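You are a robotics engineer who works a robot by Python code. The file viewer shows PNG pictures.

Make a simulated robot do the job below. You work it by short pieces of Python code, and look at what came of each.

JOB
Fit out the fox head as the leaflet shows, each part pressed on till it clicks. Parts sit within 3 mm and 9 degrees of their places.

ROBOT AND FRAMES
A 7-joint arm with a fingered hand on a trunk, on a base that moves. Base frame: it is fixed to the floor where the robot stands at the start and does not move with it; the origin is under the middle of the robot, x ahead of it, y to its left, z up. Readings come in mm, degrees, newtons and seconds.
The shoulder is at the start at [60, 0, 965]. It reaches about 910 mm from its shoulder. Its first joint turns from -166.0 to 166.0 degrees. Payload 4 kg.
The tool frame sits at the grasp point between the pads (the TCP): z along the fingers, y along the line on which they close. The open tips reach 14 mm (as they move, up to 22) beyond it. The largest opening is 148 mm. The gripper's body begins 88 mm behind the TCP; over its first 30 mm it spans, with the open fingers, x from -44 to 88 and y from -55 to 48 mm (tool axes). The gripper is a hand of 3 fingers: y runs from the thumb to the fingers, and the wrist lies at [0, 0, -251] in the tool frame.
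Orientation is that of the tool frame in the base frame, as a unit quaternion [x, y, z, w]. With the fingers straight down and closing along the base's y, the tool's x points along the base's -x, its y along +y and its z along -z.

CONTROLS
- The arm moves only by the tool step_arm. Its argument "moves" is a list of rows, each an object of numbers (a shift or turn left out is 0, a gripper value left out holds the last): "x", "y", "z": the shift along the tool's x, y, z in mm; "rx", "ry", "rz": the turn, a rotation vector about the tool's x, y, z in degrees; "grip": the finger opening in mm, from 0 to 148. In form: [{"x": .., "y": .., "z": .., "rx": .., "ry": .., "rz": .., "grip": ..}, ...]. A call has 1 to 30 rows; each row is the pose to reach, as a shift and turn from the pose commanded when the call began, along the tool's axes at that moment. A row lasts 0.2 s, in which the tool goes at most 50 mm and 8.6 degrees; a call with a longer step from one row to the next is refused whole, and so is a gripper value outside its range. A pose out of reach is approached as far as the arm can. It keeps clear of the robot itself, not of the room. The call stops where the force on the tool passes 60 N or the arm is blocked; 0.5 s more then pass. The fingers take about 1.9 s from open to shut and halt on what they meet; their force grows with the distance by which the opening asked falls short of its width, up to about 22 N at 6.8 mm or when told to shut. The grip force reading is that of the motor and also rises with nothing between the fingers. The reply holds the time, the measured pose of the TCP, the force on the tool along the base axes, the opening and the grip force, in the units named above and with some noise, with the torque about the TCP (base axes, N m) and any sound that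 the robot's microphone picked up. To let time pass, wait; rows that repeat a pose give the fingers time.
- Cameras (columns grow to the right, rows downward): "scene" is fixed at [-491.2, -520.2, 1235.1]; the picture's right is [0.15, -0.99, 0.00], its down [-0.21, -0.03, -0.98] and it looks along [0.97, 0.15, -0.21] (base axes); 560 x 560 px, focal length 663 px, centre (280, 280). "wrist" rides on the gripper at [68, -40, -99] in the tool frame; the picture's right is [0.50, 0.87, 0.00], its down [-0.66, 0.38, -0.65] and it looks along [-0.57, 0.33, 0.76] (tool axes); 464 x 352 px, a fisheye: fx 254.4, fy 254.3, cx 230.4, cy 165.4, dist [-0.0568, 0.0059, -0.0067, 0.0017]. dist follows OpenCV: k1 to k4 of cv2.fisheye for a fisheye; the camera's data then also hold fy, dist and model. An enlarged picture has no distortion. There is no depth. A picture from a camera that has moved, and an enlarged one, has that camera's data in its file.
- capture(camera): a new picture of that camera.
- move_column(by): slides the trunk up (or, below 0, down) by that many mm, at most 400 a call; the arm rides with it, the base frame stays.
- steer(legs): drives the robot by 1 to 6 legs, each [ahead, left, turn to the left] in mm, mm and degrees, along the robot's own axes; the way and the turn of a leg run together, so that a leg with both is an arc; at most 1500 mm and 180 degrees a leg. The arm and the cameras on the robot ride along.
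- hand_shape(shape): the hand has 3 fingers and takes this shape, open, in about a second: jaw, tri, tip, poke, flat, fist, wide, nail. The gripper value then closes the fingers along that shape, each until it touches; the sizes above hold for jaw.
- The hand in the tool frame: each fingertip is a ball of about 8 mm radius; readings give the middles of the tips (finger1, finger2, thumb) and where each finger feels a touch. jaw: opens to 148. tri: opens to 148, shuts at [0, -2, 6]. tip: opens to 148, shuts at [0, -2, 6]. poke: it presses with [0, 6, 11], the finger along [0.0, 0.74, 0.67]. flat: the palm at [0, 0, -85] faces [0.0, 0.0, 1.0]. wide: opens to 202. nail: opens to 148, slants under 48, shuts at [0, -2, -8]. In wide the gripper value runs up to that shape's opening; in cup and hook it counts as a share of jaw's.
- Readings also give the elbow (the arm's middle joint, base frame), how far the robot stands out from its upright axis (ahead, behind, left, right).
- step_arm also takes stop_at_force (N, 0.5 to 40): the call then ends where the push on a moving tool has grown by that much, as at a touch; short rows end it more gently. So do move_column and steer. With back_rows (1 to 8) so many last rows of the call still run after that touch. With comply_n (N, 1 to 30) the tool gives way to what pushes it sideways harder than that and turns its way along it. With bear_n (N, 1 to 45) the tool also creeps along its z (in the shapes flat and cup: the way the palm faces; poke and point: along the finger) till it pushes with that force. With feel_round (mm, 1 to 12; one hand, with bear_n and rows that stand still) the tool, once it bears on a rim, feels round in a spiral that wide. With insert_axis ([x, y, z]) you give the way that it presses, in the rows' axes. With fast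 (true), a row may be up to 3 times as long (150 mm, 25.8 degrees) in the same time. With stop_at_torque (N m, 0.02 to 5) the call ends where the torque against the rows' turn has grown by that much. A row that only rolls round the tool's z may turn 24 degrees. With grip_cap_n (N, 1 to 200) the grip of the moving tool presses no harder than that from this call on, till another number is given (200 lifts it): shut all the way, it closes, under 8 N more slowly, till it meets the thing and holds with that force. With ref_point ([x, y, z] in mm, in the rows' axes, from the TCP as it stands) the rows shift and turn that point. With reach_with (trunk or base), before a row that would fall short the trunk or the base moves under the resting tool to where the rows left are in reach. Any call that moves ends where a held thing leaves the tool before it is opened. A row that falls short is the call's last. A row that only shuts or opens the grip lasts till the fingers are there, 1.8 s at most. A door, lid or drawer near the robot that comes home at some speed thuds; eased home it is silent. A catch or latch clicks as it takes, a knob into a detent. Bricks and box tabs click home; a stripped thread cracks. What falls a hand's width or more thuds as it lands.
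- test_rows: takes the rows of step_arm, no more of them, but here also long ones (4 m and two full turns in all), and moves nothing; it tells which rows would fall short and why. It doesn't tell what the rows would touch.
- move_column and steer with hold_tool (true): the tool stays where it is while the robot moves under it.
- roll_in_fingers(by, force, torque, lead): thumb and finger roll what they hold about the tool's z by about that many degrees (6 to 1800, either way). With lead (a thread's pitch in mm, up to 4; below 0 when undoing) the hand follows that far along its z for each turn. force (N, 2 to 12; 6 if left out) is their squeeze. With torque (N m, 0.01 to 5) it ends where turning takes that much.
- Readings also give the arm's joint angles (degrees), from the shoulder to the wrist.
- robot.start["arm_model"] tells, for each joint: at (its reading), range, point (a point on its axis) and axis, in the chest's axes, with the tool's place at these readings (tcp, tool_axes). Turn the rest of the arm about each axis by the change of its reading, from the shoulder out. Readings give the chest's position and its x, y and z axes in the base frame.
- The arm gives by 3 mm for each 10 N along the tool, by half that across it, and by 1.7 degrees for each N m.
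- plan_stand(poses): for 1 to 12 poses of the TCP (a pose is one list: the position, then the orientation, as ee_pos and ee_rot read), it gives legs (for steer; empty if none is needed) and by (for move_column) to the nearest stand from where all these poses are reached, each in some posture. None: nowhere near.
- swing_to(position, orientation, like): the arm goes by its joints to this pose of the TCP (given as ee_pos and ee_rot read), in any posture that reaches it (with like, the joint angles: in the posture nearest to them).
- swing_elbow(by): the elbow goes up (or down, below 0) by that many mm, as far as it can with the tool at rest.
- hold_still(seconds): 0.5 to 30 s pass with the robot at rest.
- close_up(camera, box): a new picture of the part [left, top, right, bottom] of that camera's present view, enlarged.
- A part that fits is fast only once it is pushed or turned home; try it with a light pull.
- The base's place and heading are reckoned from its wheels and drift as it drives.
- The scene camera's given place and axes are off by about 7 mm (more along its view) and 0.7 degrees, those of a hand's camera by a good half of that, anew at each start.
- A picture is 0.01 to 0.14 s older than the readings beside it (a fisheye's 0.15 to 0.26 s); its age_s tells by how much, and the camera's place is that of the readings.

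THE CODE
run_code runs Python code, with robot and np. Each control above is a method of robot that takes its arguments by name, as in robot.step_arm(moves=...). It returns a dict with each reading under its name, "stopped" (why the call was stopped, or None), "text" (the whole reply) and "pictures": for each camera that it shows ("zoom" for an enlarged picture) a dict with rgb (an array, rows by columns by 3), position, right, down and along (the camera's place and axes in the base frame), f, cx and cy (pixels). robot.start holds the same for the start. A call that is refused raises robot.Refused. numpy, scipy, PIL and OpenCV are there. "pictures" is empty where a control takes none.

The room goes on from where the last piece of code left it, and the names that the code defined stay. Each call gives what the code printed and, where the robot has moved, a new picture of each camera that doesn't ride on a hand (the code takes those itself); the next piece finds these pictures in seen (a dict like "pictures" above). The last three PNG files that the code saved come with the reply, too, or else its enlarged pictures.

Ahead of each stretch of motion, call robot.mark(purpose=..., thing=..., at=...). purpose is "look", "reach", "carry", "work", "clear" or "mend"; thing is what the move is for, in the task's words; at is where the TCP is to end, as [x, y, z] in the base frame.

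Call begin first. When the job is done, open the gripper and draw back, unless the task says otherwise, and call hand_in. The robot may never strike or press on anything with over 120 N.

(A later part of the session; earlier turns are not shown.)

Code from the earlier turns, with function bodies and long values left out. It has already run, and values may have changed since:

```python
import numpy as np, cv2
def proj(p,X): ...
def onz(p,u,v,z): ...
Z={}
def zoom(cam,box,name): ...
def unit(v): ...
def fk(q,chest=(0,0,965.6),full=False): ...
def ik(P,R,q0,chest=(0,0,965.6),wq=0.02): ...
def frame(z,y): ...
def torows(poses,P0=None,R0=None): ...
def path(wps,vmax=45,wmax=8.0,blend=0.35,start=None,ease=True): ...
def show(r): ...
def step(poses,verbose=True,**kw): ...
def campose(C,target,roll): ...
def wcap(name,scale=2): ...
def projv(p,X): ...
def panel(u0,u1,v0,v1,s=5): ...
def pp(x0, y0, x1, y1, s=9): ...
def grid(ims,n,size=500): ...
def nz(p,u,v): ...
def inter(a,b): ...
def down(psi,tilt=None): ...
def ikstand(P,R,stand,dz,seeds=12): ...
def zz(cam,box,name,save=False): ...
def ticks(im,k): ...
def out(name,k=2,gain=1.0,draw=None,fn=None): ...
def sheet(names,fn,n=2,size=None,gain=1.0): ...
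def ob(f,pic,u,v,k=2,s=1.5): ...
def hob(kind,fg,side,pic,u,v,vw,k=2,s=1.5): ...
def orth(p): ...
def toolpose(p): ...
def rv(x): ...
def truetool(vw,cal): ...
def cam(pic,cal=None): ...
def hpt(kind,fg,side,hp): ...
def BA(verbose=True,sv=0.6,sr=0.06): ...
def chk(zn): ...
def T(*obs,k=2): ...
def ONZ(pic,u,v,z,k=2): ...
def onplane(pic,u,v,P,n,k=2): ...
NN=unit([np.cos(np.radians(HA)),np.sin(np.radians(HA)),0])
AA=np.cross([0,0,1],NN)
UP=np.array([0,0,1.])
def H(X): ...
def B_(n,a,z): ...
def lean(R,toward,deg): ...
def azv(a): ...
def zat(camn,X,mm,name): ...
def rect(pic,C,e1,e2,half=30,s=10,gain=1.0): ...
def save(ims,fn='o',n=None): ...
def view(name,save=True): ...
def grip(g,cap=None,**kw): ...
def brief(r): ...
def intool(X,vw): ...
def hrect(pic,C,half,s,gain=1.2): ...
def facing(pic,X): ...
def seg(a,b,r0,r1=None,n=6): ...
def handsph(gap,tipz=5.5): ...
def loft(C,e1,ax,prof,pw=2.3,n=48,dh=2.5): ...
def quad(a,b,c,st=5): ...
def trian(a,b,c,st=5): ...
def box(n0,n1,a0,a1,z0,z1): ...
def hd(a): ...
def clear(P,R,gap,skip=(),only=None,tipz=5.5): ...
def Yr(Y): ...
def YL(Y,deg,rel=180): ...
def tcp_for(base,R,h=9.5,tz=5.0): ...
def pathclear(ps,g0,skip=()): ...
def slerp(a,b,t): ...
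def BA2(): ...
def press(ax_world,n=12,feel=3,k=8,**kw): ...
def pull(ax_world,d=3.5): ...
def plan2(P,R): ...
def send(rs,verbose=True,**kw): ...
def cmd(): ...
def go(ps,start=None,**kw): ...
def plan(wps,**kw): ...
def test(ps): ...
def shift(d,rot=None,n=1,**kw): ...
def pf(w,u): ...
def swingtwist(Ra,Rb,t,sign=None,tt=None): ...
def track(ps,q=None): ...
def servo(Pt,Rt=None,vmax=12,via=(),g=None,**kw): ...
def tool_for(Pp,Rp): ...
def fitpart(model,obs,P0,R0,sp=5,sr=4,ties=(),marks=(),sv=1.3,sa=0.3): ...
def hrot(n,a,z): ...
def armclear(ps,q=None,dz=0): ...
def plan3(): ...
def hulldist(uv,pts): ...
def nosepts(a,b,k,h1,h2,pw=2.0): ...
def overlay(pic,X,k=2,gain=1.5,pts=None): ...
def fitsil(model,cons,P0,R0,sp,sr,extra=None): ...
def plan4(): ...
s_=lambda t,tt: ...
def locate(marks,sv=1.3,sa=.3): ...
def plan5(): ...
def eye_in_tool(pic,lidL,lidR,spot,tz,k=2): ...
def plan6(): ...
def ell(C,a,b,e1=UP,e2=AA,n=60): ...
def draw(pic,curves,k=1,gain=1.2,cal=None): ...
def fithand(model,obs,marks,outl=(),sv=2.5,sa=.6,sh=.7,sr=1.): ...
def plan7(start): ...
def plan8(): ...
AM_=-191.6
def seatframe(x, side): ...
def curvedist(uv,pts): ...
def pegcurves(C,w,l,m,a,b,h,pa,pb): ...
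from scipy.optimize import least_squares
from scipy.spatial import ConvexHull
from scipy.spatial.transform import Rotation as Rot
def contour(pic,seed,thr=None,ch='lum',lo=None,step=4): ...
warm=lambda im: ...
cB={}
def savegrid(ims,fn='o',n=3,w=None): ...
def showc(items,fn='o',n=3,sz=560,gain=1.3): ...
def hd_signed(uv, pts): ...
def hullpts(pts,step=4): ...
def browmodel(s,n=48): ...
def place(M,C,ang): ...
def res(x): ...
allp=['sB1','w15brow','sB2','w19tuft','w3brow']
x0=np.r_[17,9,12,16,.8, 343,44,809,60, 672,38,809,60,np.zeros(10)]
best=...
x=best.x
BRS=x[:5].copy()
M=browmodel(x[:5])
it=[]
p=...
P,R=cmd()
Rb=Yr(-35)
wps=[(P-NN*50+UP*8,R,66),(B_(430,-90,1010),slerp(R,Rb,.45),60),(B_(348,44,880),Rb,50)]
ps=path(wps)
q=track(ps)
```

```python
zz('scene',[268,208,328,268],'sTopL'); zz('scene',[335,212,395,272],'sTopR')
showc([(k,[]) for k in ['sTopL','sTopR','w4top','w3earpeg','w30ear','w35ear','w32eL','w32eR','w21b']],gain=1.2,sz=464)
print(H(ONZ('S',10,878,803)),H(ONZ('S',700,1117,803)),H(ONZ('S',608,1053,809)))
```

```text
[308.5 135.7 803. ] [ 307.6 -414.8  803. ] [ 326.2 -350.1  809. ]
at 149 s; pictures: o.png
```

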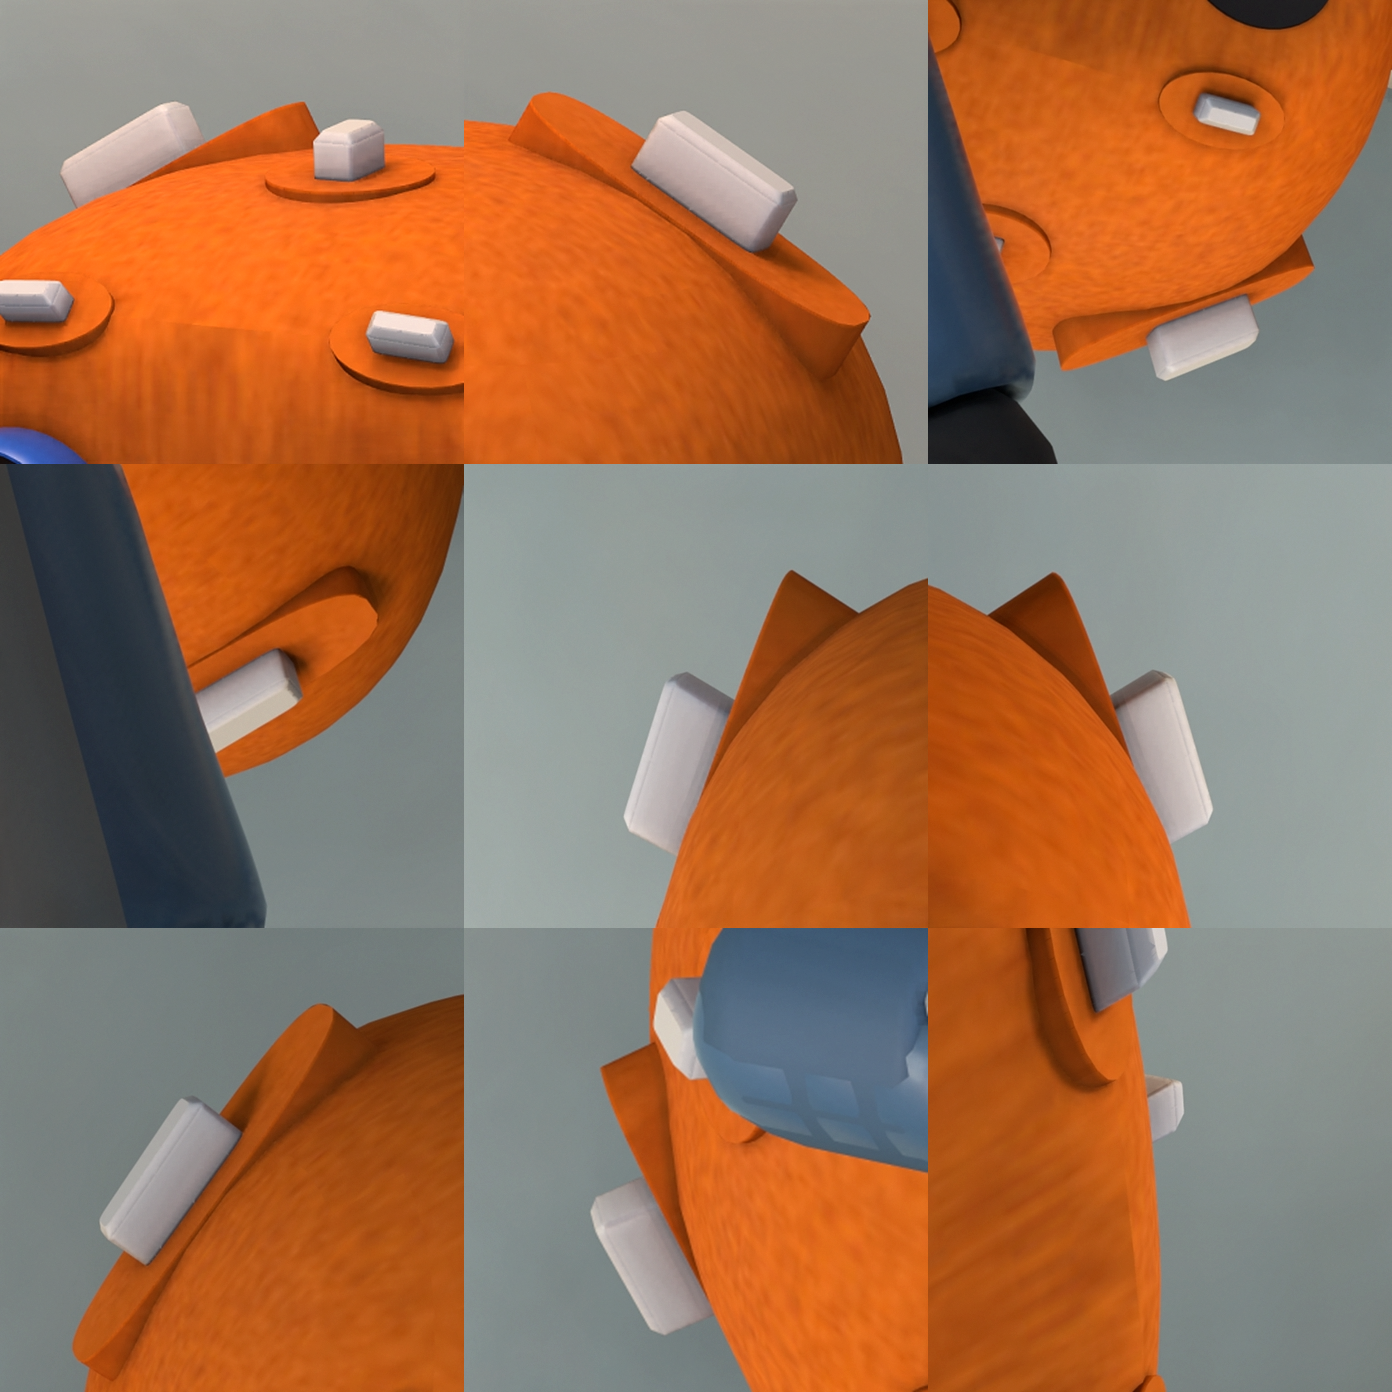

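```python
def boxpts(pa,pb,h,c=1.5):
    o=[]
    for sx in (-1,1):
        for sy in (-1,1):
            for z,d in ((0,0),(h-c,0),(h,c)):
                o.append((sx*(pa-d),sy*(pb-d-(0 if d else c*.6)),z)); o.append((sx*(pa-d-(0 if d else c*.6)),sy*(pb-d),z))
    return np.array(o,float)
def ringpts(a,b,z=0,n=160,pw=2.0):
    t=np.linspace(0,2*np.pi,n); c,s=np.cos(t),np.sin(t)
    return np.c_[a*np.sign(c)*abs(c)**(2/pw),b*np.sign(s)*abs(s)**(2/pw),np.full(n,z)]
def polyd(uv,pl):
    a=pl[:-1]; d=pl[1:]-a; L=(d*d).sum(1)+1e-9
    w=uv[:,None]-a[None]; t=np.clip((w*d).sum(2)/L,0,1); e=w-t[...,None]*d
    D=np.linalg.norm(e,axis=2); j=D.argmin(1); i=np.arange(len(uv))
    sg=np.sign(d[j,0]*w[i,j,1]-d[j,1]*w[i,j,0])
    return D[i,j]*sg
HM=np.c_[NN,AA,UP]
def earseat(x,side):
    n,da,z,al,be,ga=x[:6]
    Rh=Rot.from_euler('x',-side*al,degrees=True)
    Rh=Rot.from_euler('y',be,degrees=True)*Rh*Rot.from_euler('z',side*ga+90,degrees=True)
    M=HM@Rh.as_matrix()   # columns: long dir, thick dir (-n), axis
    return B_(n,AM_+side*da,z),M
k5=560/464
EO={'sTopL':(1,k5,[(70,187),(62,166),(110,133),(166,102),(186,105),(196,122)],[(305,102),(295,102),(250,122),(205,143),(160,168)],1.0),
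'sTopR':(-1,k5,[(169,164),(196,118),(220,111),(275,148),(331,188),(332,199),(318,223),(304,246),(291,251),(230,209)],[(68,97),(85,92),(110,100),(150,122),(185,148),(345,255),(380,282),(400,303),(406,316),(395,323),(375,322),(340,308),(130,165),(90,130),(70,108)],1.0),
'w4top':(1,1,[(220,339),(223,358),(231,376),(238,380),(283,361),(327,343),(330,333),(326,315),(320,296),(270,316)],[(134,369),(160,362),(200,348),(385,268),(360,283)],1.5),
'w30ear':(-1,1,[(245,225),(226,209),(218,208),(207,214),(185,280),(160,352),(163,364),(185,377)],[(328,106),(318,115),(295,170),(270,240),(248,300)],1.5),
'w35ear':(1,1,[(205,222),(228,207),(237,208),(244,217),(264,278),(285,345),(283,358),(263,369)],[(125,108),(135,115),(160,170),(185,238),(205,295)],1.5),
'w32eL':(-1,1,[(240,204),(220,187),(203,172),(190,168),(181,172),(140,233),(100,292),(101,304),(123,321),(146,336),(195,268)],[(325,76),(310,80),(285,108),(255,145),(225,182),(335,90),(325,115),(112,345),(85,390),(72,420),(80,430)],4.0),
'w3earpeg':(1,1,[(188,205),(230,198),(278,186),(290,192),(302,228),(298,238),(255,263),(215,288)],[(345,126),(365,132),(377,150),(372,170),(345,195),(310,220),(320,132),(280,152)],1.5)}
EO['w3earpeg'][2][:2]=[]
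def eres(x):
    r=[]
    for j,(pic,(side,k,pg,rim,so)) in enumerate(EO.items()):
        C,M=earseat(x,side); c=cam(pic); sc=Z[pic]['f']/np.linalg.norm(C-Z[pic]['position']); off=x[12+2*j:14+2*j]
        uv=proj(c,C+boxpts(*x[6:9])@M.T).T+off*sc
        r+=list(hd_signed(np.array(pg)*k,uv)/sc/0.4)
        uv=proj(c,C+ringpts(x[9],x[10],pw=x[11])@M.T).T+off*sc
        r+=list(polyd(np.array(rim)*k,uv)/sc/0.6)
        r+=list(off/so)
    r.append((x[11]-2)/.3)
    return np.array(r)
x0=np.r_[690,80,1075,30,0,0,16,5,13,42,15,2.0,np.zeros(2*len(EO))]
s=least_squares(eres,x0,loss='soft_l1'); EX=s.x; print(s.cost,EX.round(1))
it=[]
for j,(pic,(side,k,pg,rim,so)) in enumerate(EO.items()):
    C,M=earseat(EX,side); c=cam(pic); sc=Z[pic]['f']/np.linalg.norm(C-Z[pic]['position']); off=EX[12+2*j:14+2*j]
    it.append((pic,[hullpts(proj(c,C+boxpts(*EX[6:9])@M.T).T+off*sc),proj(c,C+ringpts(EX[9],EX[10],pw=EX[11])@M.T).T+off*sc]))
showc(it,sz=464,gain=1.1)
for side in (1,-1):
    C,M=earseat(EX,side); print(H(C).round(1),(HM.T@M).T.round(3).tolist())
```

```text
31.072798153292947 [ 680.7   69.3 1081.4   29.9    1.8   -0.2   15.5    4.    14.    41.1
   16.3    2.9    0.1   -0.2    1.    -0.3    1.5   -0.     2.9    1.1
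    0.9   -0.7    1.6    1.    -1.    -0.8]
[ 680.7 -122.3 1081.4] [[-0.013, 0.867, -0.498], [-1.0, 0.003, 0.03], [0.028, 0.498, 0.867]]
[ 680.7 -260.9 1081.4] [[0.013, 0.867, 0.498], [-1.0, -0.003, 0.03], [0.028, -0.498, 0.867]]
at 149 s; pictures: o.png
```

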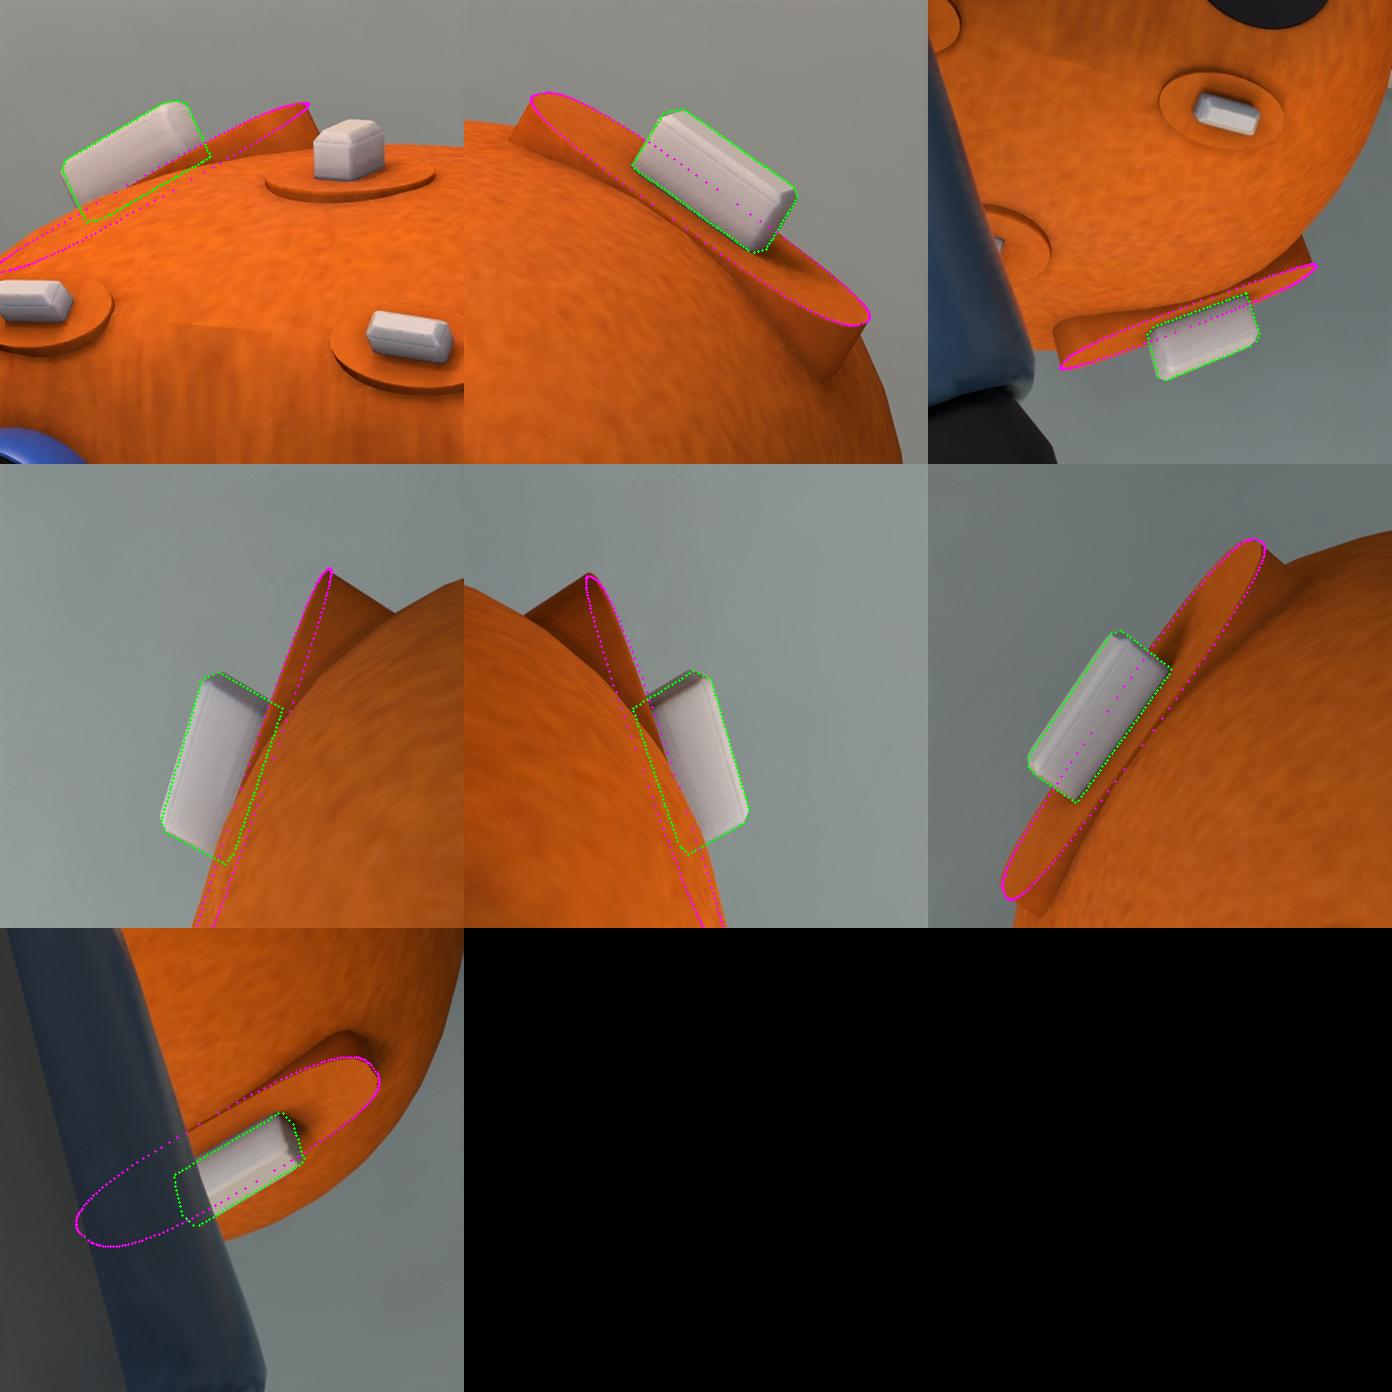

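```python
def tuftseat(x):
    M=HM@(Rot.from_euler('y',x[2],degrees=True)).as_matrix()
    return B_(x[0],AM_,x[1]),M
TO={'sTopL':(k5,[(315,178),(314,140),(318,131),(345,121),(372,120),(384,130),(384,165),(355,179),(335,179)],[(265,182),(275,190),(300,195),(340,194),(380,190),(415,183),(434,174),(425,166),(400,161),(300,169),(278,175)],1.0),
'w4top':(1,[(76,243)],[(65,214),(90,222),(112,240),(120,258),(112,274),(90,284)],1.5),
'w21b':(1,[(225,148),(252,151),(256,160),(255,185),(245,203),(225,212)],[],2.0)}
def tres(x):
    r=[]
    for j,(pic,(k,pg,rim,so)) in enumerate(TO.items()):
        C,M=tuftseat(x); c=cam(pic); sc=Z[pic]['f']/np.linalg.norm(C-Z[pic]['position']); off=x[8+2*j:10+2*j]
        uv=proj(c,C+boxpts(*x[3:6])@M.T).T+off*sc
        r+=list(hd_signed(np.array(pg)*k,uv)/sc/0.4)
        if rim:
            uv=proj(c,C+ringpts(x[6],x[7])@M.T).T+off*sc
            r+=list(polyd(np.array(rim)*k,uv)/sc/0.5)
        r+=list(off/so)
    r.append((x[6]-x[7])/2)
    return np.array(r)
s=least_squares(tres,np.r_[640,1095,0,8,4,10,17,17,np.zeros(6)],loss='soft_l1'); TX=s.x; print(s.cost,TX.round(1))
it=[]
for j,(pic,(k,pg,rim,so)) in enumerate(TO.items()):
    C,M=tuftseat(TX); c=cam(pic); sc=Z[pic]['f']/np.linalg.norm(C-Z[pic]['position']); off=TX[8+2*j:10+2*j]
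    it.append((pic,[hullpts(proj(c,C+boxpts(*TX[3:6])@M.T).T+off*sc),proj(c,C+ringpts(TX[6],TX[7])@M.T).T+off*sc]))
showc(it,sz=464,gain=1.1)
zat('scene',B_(760,15,835),50,'sTuft')
showc([(k,[]) for k in ['sTuft','w19tuft','w3tuft','sEar1','sEar2','w15ear1','w15ear2','w11ear','w19ear','w3ear','w4ear','w3brow']],fn='o2',gain=1.5,sz=464,n=4)
```

```text
8.43525366085634 [ 640.8 1094.    -2.8    7.9    4.2   10.6   19.5   16.1    0.1    0.3
    0.4    1.     0.3    1.3]
at 149 s; pictures: o.png, o2.png
```

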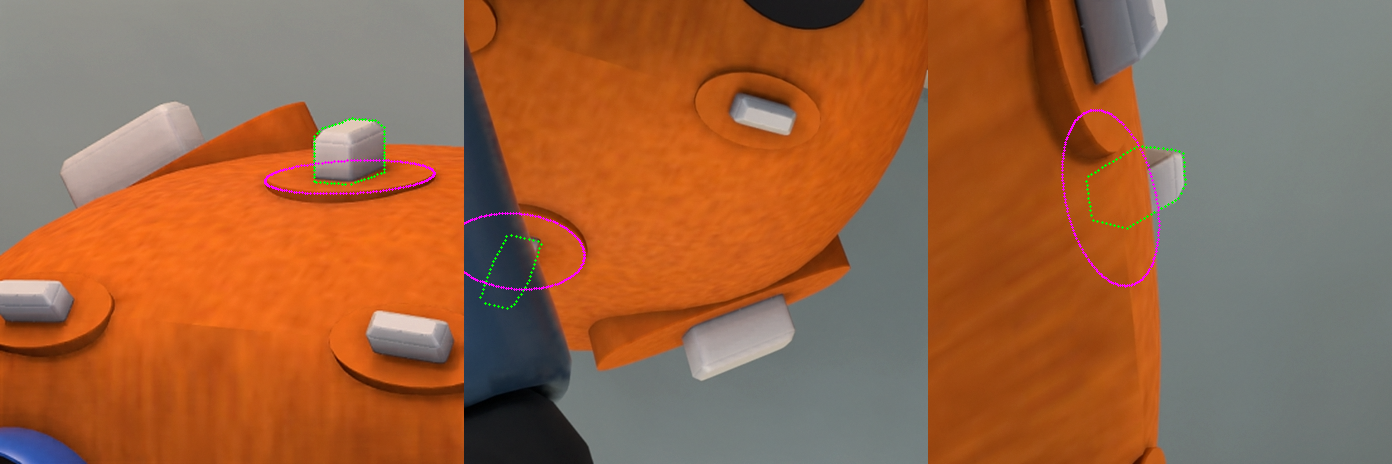

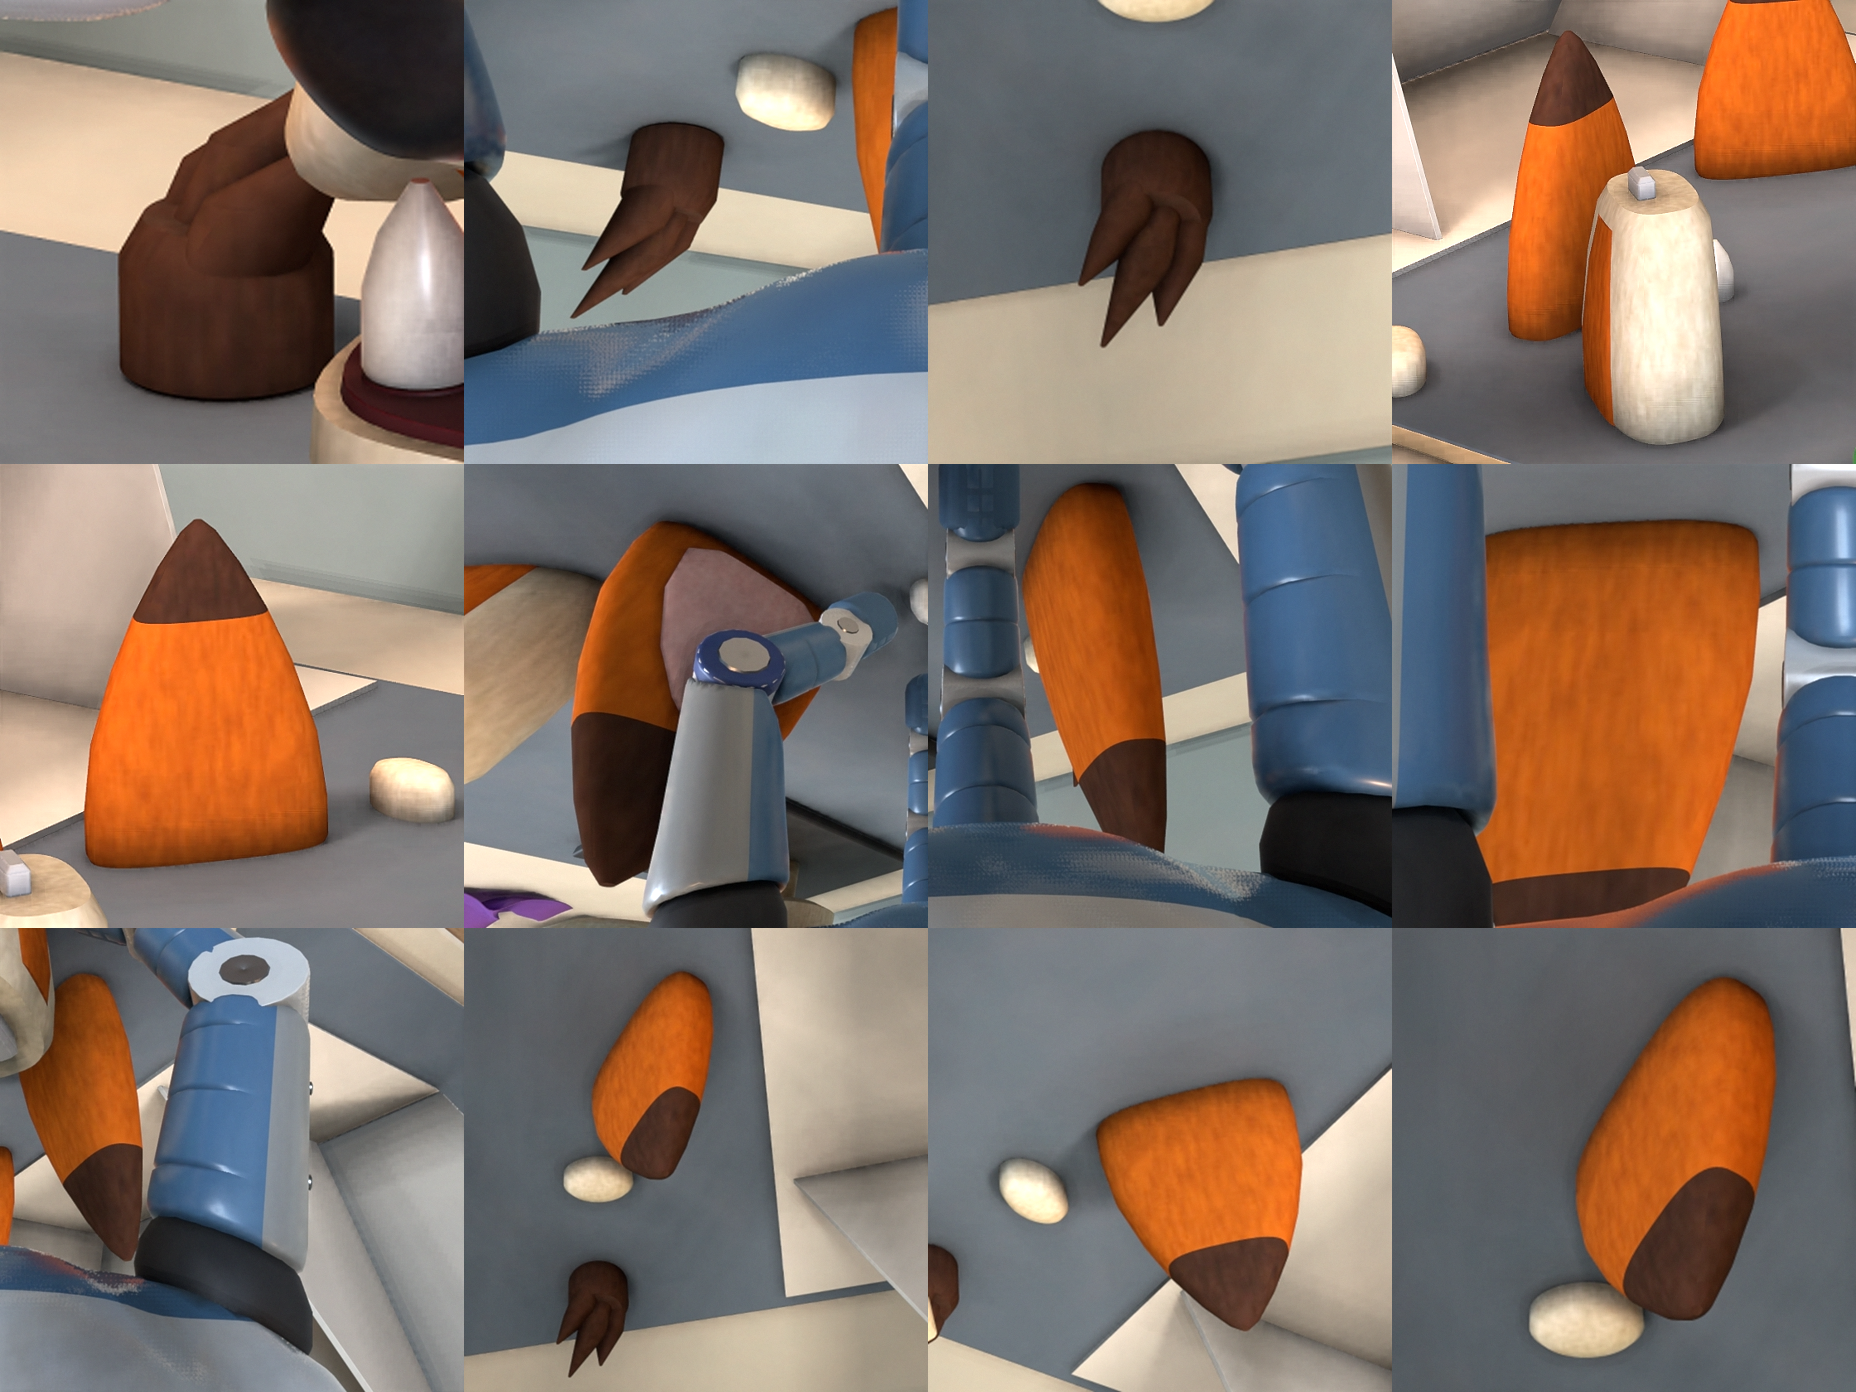

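```python
UO={'sTuft':(k5,[(119,258),(120,310),(120,368),(135,385),(170,396),(220,401),(270,398),(305,390),(333,340),(334,290),(333,248),(324,225),(135,222),(150,205)],[],1.0),
'w19tuft':(1,[(168,135),(180,126),(210,123),(240,128),(259,137),(258,165),(254,195),(163,165),(158,192)],[(119,269),(108,317),(160,293)],1.5),
'w3tuft':(1,[(174,172),(180,148),(200,134),(228,129),(258,137),(277,155),(284,185),(285,208),(174,205)],[(152,285),(175,346),(233,325)],1.5),
'w11tuft':(1,[(233,190),(247,155),(264,118),(285,109),(315,107)],[(153,273),(118,333),(203,305)],1.5)}
def tuftmodel(s):
    a,b,h1,h2,k,fm,zm,fs,ys,zs=s
    return browmodel([a,b,h1,h2,k]),np.array([(fs,-ys,zs),(fm,0,zm),(fs,ys,zs)])
def ures(x):
    M,Tp=tuftmodel(x[4:14]); C=B_(*x[:3]); r=[]
    for j,(pic,(k,pg,tips,so)) in enumerate(UO.items()):
        c=cam(pic); sc=Z[pic]['f']/np.linalg.norm(C-Z[pic]['position']); off=x[14+2*j:16+2*j]
        r+=list(hd_signed(np.array(pg)*k,proj(c,place(M,C,x[3])).T+off*sc)/sc/.4)
        if tips: r+=list(((proj(c,place(Tp,C,x[3])).T+off*sc-np.array(tips)*k)/sc/.5).ravel())
        r+=list(off/so)
    r.append((x[2]-809)/1)
    return np.array(r)
s=least_squares(ures,np.r_[749,20,809,-30,19,16,22,30,.8,40,55,30,14,47,np.zeros(8)],loss='soft_l1'); UX=s.x; print(s.cost,UX.round(1))
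orange=lambda im: im[...,0]-1.45*im[...,2]
cE={}
for pic,seed in [('sEar2',(250,300)),('w3ear',(200,130)),('w4ear',(290,230)),('w3brow',(290,200)),('sEar1',(170,260))]:
    cE[pic]=contour(pic,seed,thr=8,ch=lambda im: np.minimum(im[...,0]-1.35*im[...,1]+6,200),step=8)
M,Tp=tuftmodel(UX[4:14]); C=B_(*UX[:3])
showc([(k,[v]) for k,v in cE.items()]+[(p_,[proj(cam(p_),place(np.r_[M,Tp],C,UX[3])).T]) for p_ in UO],sz=464)
```

```text
9.125089664450352 [763.3  19.5 808.8 -46.   17.8  18.2  22.   27.2   0.7  31.1  55.2  21.
  15.3  45.1   0.2  -0.1   0.8   0.6   0.1  -0.5  -0.7  -1.3]
at 149 s; pictures: o.png
```

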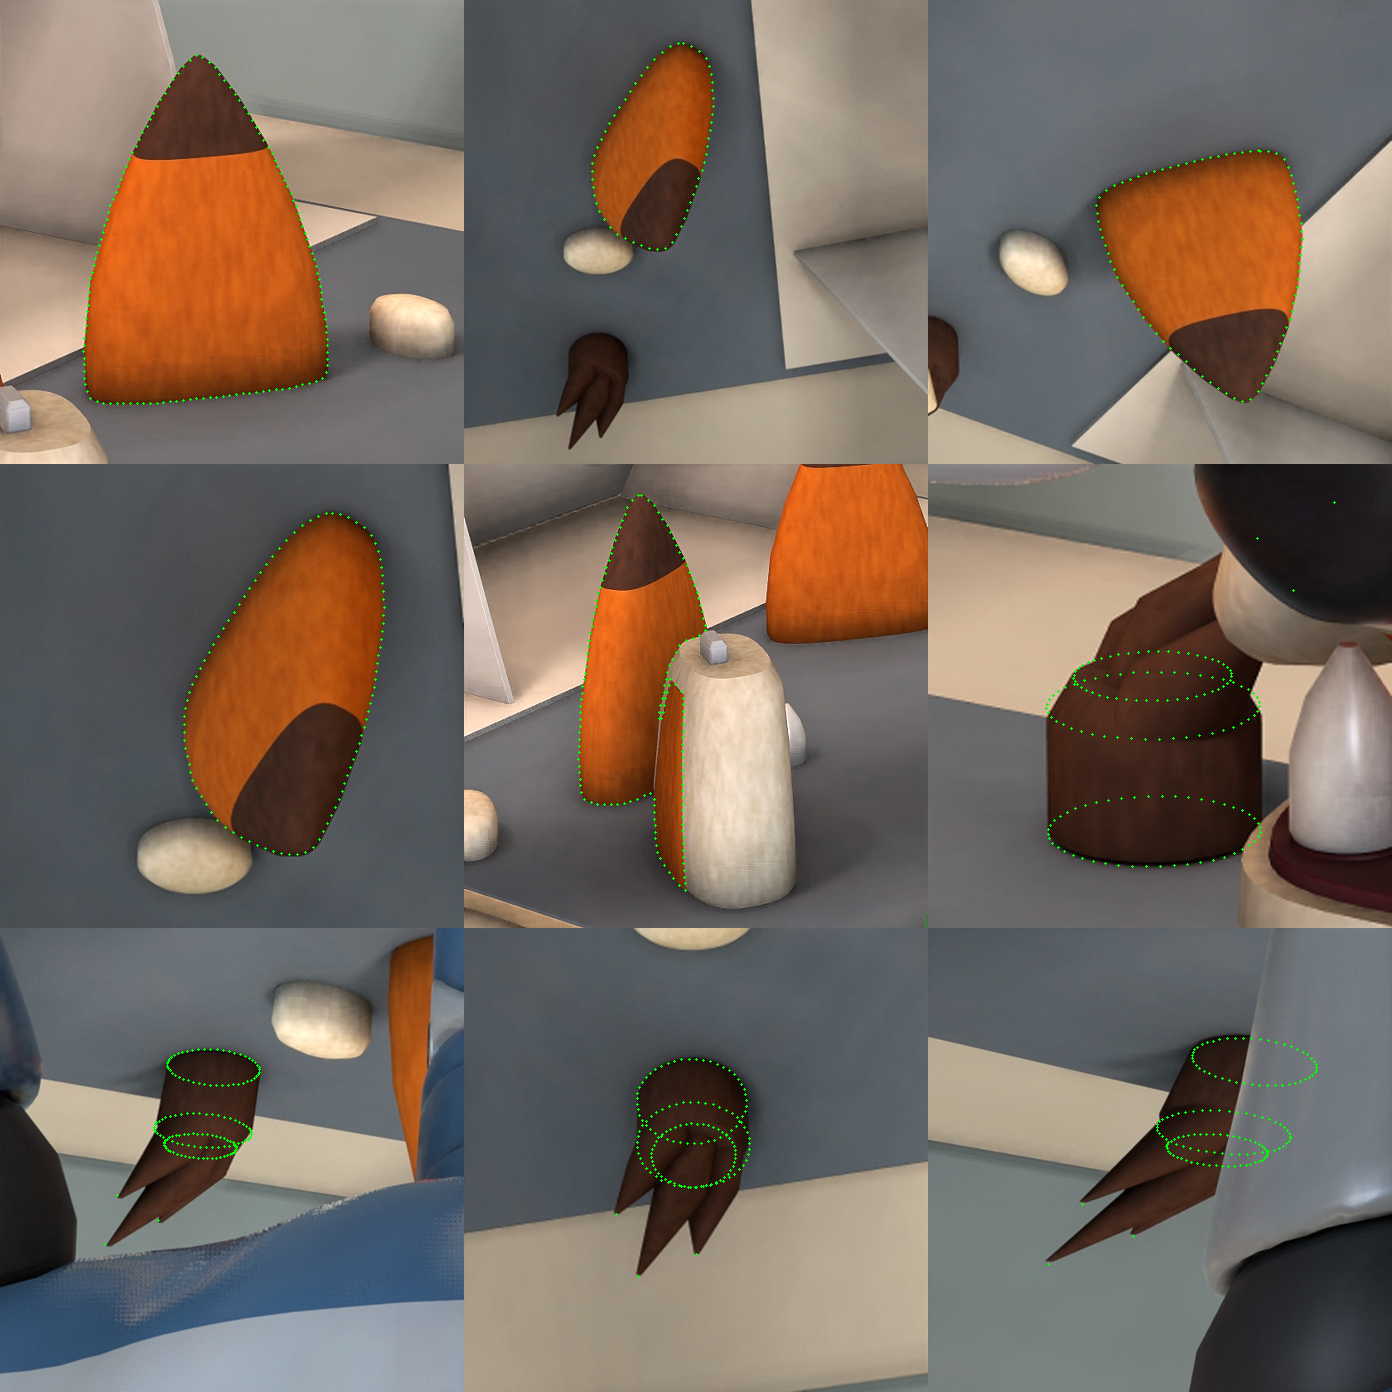

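```python
k_=cE['sEar1']; keep=(k_[:,0]<215)|((k_[:,1]<195)); cE['sEar1']=k_[keep&(k_[:,1]<425)]
cE['w15ear2']=np.array([(150,22),(170,18),(192,24),(205,50),(222,130),(234,210),(238,275),(238,340),(132,38),(112,75),(97,112),(112,190),(135,260),(152,320)],float)
cE['w19ear']=np.array([(62,52),(80,44),(100,50),(118,88),(133,150),(141,215),(142,265),(134,320),(124,332),(108,318),(62,255),(38,195),(22,150)],float)
HS=np.array([0,15,30,45,60,75,90,105,118.])
def earmodel(s,n=40):
    A,Bq,pw,Ht=s[:9],s[9:18],s[18],s[19]
    return np.concatenate([ringpts(a,b,h*Ht/118,n,pw) for a,b,h in zip(A,Bq,HS)])
EP={'sEar2':(1,1.0),'w3ear':(1,1.5),'w4ear':(1,1.5),'w3brow':(1,1.5),'w15ear2':(1,3),'sEar1':(0,1.0),'w19ear':(0,1.5)}
def earres(x):
    M=earmodel(x[:20]); r=[]
    for j,(pic,(e,so)) in enumerate(EP.items()):
        p=x[20+3*e:23+3*e]; C=B_(p[0],p[1],809); c=cam(pic); sc=Z[pic]['f']/np.linalg.norm(C+50*UP-Z[pic]['position']); off=x[26+2*j:28+2*j]
        r+=list(hd_signed(cE[pic],proj(c,place(M,C,p[2])).T+off*sc)/sc/.5/np.sqrt(len(cE[pic])/25))
        r+=list(off/so)
    r+=list(np.diff(x[:9],3)/1.0)+list(np.diff(x[9:18],3)/0.5)+[(x[18]-2.7)/.4]
    return np.array(r)
x0=np.r_[42,42,41,39,35,29,22,13,3, 17,17,17,16.5,15.5,14,11,7,3,2.5,120, 446,35,10,618,72,-52,np.zeros(2*len(EP))]
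s=least_squares(earres,x0,loss='soft_l1'); ERX=s.x; print(s.cost); print(ERX[:9].round(1),ERX[9:18].round(1),ERX[18:26].round(1),ERX[26:].round(1))
M=earmodel(ERX[:20]); it=[]
for j,(pic,(e,so)) in enumerate(EP.items()):
    p=ERX[20+3*e:23+3*e]; it.append((pic,[hullpts(proj(cam(pic),place(M,B_(p[0],p[1],809),p[2])).T)]))
p=ERX[20:23]; it.append(('w15ear1',[hullpts(proj(cam('w15ear1'),place(M,B_(p[0],p[1],809),p[2])).T)]))
showc(it,sz=464,n=4)
```

```text
code117:11: RuntimeWarning: divide by zero encountered in power
  return np.c_[a*np.sign(c)*abs(c)**(2/pw),b*np.sign(s)*abs(s)**(2/pw),np.full(n,z)]
code117:11: RuntimeWarning: invalid value encountered in multiply
  return np.c_[a*np.sign(c)*abs(c)**(2/pw),b*np.sign(s)*abs(s)**(2/pw),np.full(n,z)]
Traceback (most recent call last):
  File "code120", line 19, in <module>
    s=least_squares(earres,x0,loss='soft_l1'); ERX=s.x; print(s.cost); print(ERX[:9].round(1),ERX[9:18].round(1),ERX[18:26].round(1),ERX[26:].round(1))
  File "code120", line 14, in earres
    r+=list(hd_signed(cE[pic],proj(c,place(M,C,p[2])).T+off*sc)/sc/.5/np.sqrt(len(cE[pic])/25))
            ~~~~~~~~~^^^^^^^^^^^^^^^^^^^^^^^^^^^^^^^^^^^^^^^^^^
  File "code113", line 5, in hd_signed
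    h=ConvexHull(pts); E=h.equations
ValueError: Points cannot contain NaN
at 149 s; pictures: none, as the robot has not moved
```

```python
lo=np.r_[np.full(18,0.5),1.8,100,np.full(6+2*len(EP),-1e4)]; hi=np.r_[np.full(18,60),4,140,np.full(6+2*len(EP),1e4)]
s=least_squares(earres,x0,loss='soft_l1',bounds=(lo,hi)); ERX=s.x; print(s.cost); print(ERX[:9].round(1),ERX[9:18].round(1),ERX[18:26].round(1),ERX[26:].round(1))
M=earmodel(ERX[:20]); it=[]
for j,(pic,(e,so)) in enumerate(EP.items()):
    p=ERX[20+3*e:23+3*e]; it.append((pic,[hullpts(proj(cam(pic),place(M,B_(p[0],p[1],809),p[2])).T)]))
p=ERX[20:23]; it.append(('w15ear1',[hullpts(proj(cam('w15ear1'),place(M,B_(p[0],p[1],809),p[2])).T)]))
showc(it,sz=464,n=4)
```

```text
47.30321538075343
[41.7 42.  40.5 37.5 33.1 27.6 20.3 11.8  1.9] [15.3 15.2 14.7 13.9 12.9 11.5  9.2  6.1  2.1] [  3.1 117.2 446.6  40.3  12.8 617.   71.2 -42.1] [-0.5 -0.6  1.   0.1  2.4  1.8  1.1  0.3  2.8 -3.5 -0.5 -0.6 -0.5 -0.5]
at 149 s; pictures: o.png
```

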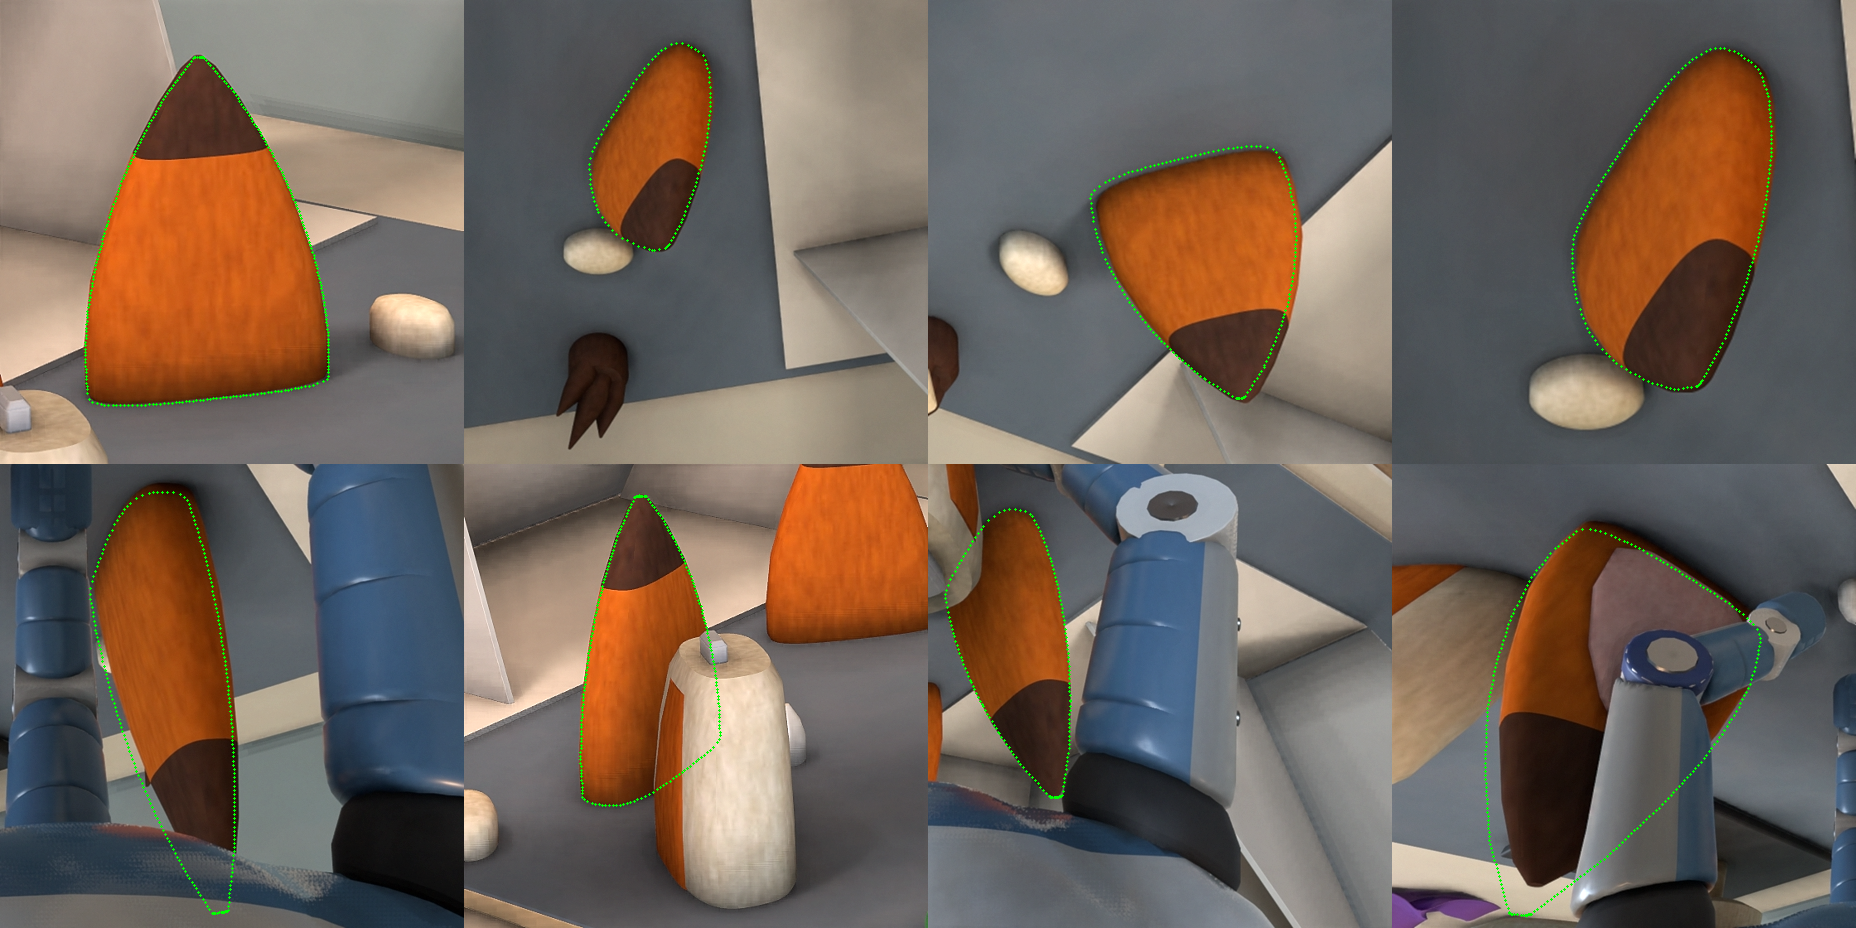

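```python
def foot(n0,a0,z):
    t=np.linspace(0,1,30)[:,None]; c=[(261,320),(261,-320),(-285,-320),(-285,320)]
    return np.concatenate([np.array([B_(n0+p[0],a0+p[1],z)])*(1-t)+np.array([B_(n0+q[0],a0+q[1],z)])*t for p,q in zip(c,c[1:]+c[:1])])
def pj(pic,X):
    c=cam(pic); uv=proj(c,X).T; d=(X-Z[pic]['position'])@Z[pic]['along']; return uv[d>0]
showc([('W0',[pj('W0',foot(44,-150,0)),pj('W0',foot(44,102,0)),pj('W0',np.array([B_(308,a,803) for a in range(-800,600,20)])),pj('W0',np.array([B_(308,a,0) for a in range(-800,600,20)]))])],sz=1200,gain=1.5)
savegrid([np.clip(Z[k]['rgb']*1.4,0,255).astype(np.uint8) for k in ['W6','W7','W9','W11','W13','W17','W23','W25','W30','W32','W33','W35']],'o2',4)
```

```text
Traceback (most recent call last):
  File "code122", line 7, in <module>
    showc([('W0',[pj('W0',foot(44,-150,0)),pj('W0',foot(44,102,0)),pj('W0',np.array([B_(308,a,803) for a in range(-800,600,20)])),pj('W0',np.array([B_(308,a,0) for a in range(-800,600,20)]))])],sz=1200,gain=1.5)
                  ~~^^^^^^^^^^^^^^^^^^^^^^
  File "code122", line 6, in pj
    c=cam(pic); uv=proj(c,X).T; d=(X-Z[pic]['position'])@Z[pic]['along']; return uv[d>0]
                   ~~~~^^^^^
  File "code2", line 23, in proj
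    return np.array([p['cx']+p['f']*rd*x/max(r,1e-9),p['cy']+p['fy']*rd*y/max(r,1e-9)])
                                         ~~~^^^^^^^^
ValueError: The truth value of an array with more than one element is ambiguous. Use a.any() or a.all()
at 149 s; pictures: none, as the robot has not moved
```

```python
def pj(pic,X):
    c=cam(pic); d=(X-Z[pic]['position'])@Z[pic]['along']
    return np.array([proj(c,x) for x in X[d>0]]).reshape(-1,2)
showc([('W0',[pj('W0',foot(44,-150,0)),pj('W0',foot(44,102,0)),pj('W0',np.array([B_(308,a,803) for a in range(-800,600,20)])),pj('W0',np.array([B_(308,a,0) for a in range(-800,600,20)]))])],sz=1200,gain=1.5)
savegrid([np.clip(Z[k]['rgb']*1.4,0,255).astype(np.uint8) for k in ['W6','W7','W9','W11','W13','W17','W23','W25','W30','W32','W33','W35']],'o2',4)
```

```text
at 149 s; pictures: o.png, o2.png
```

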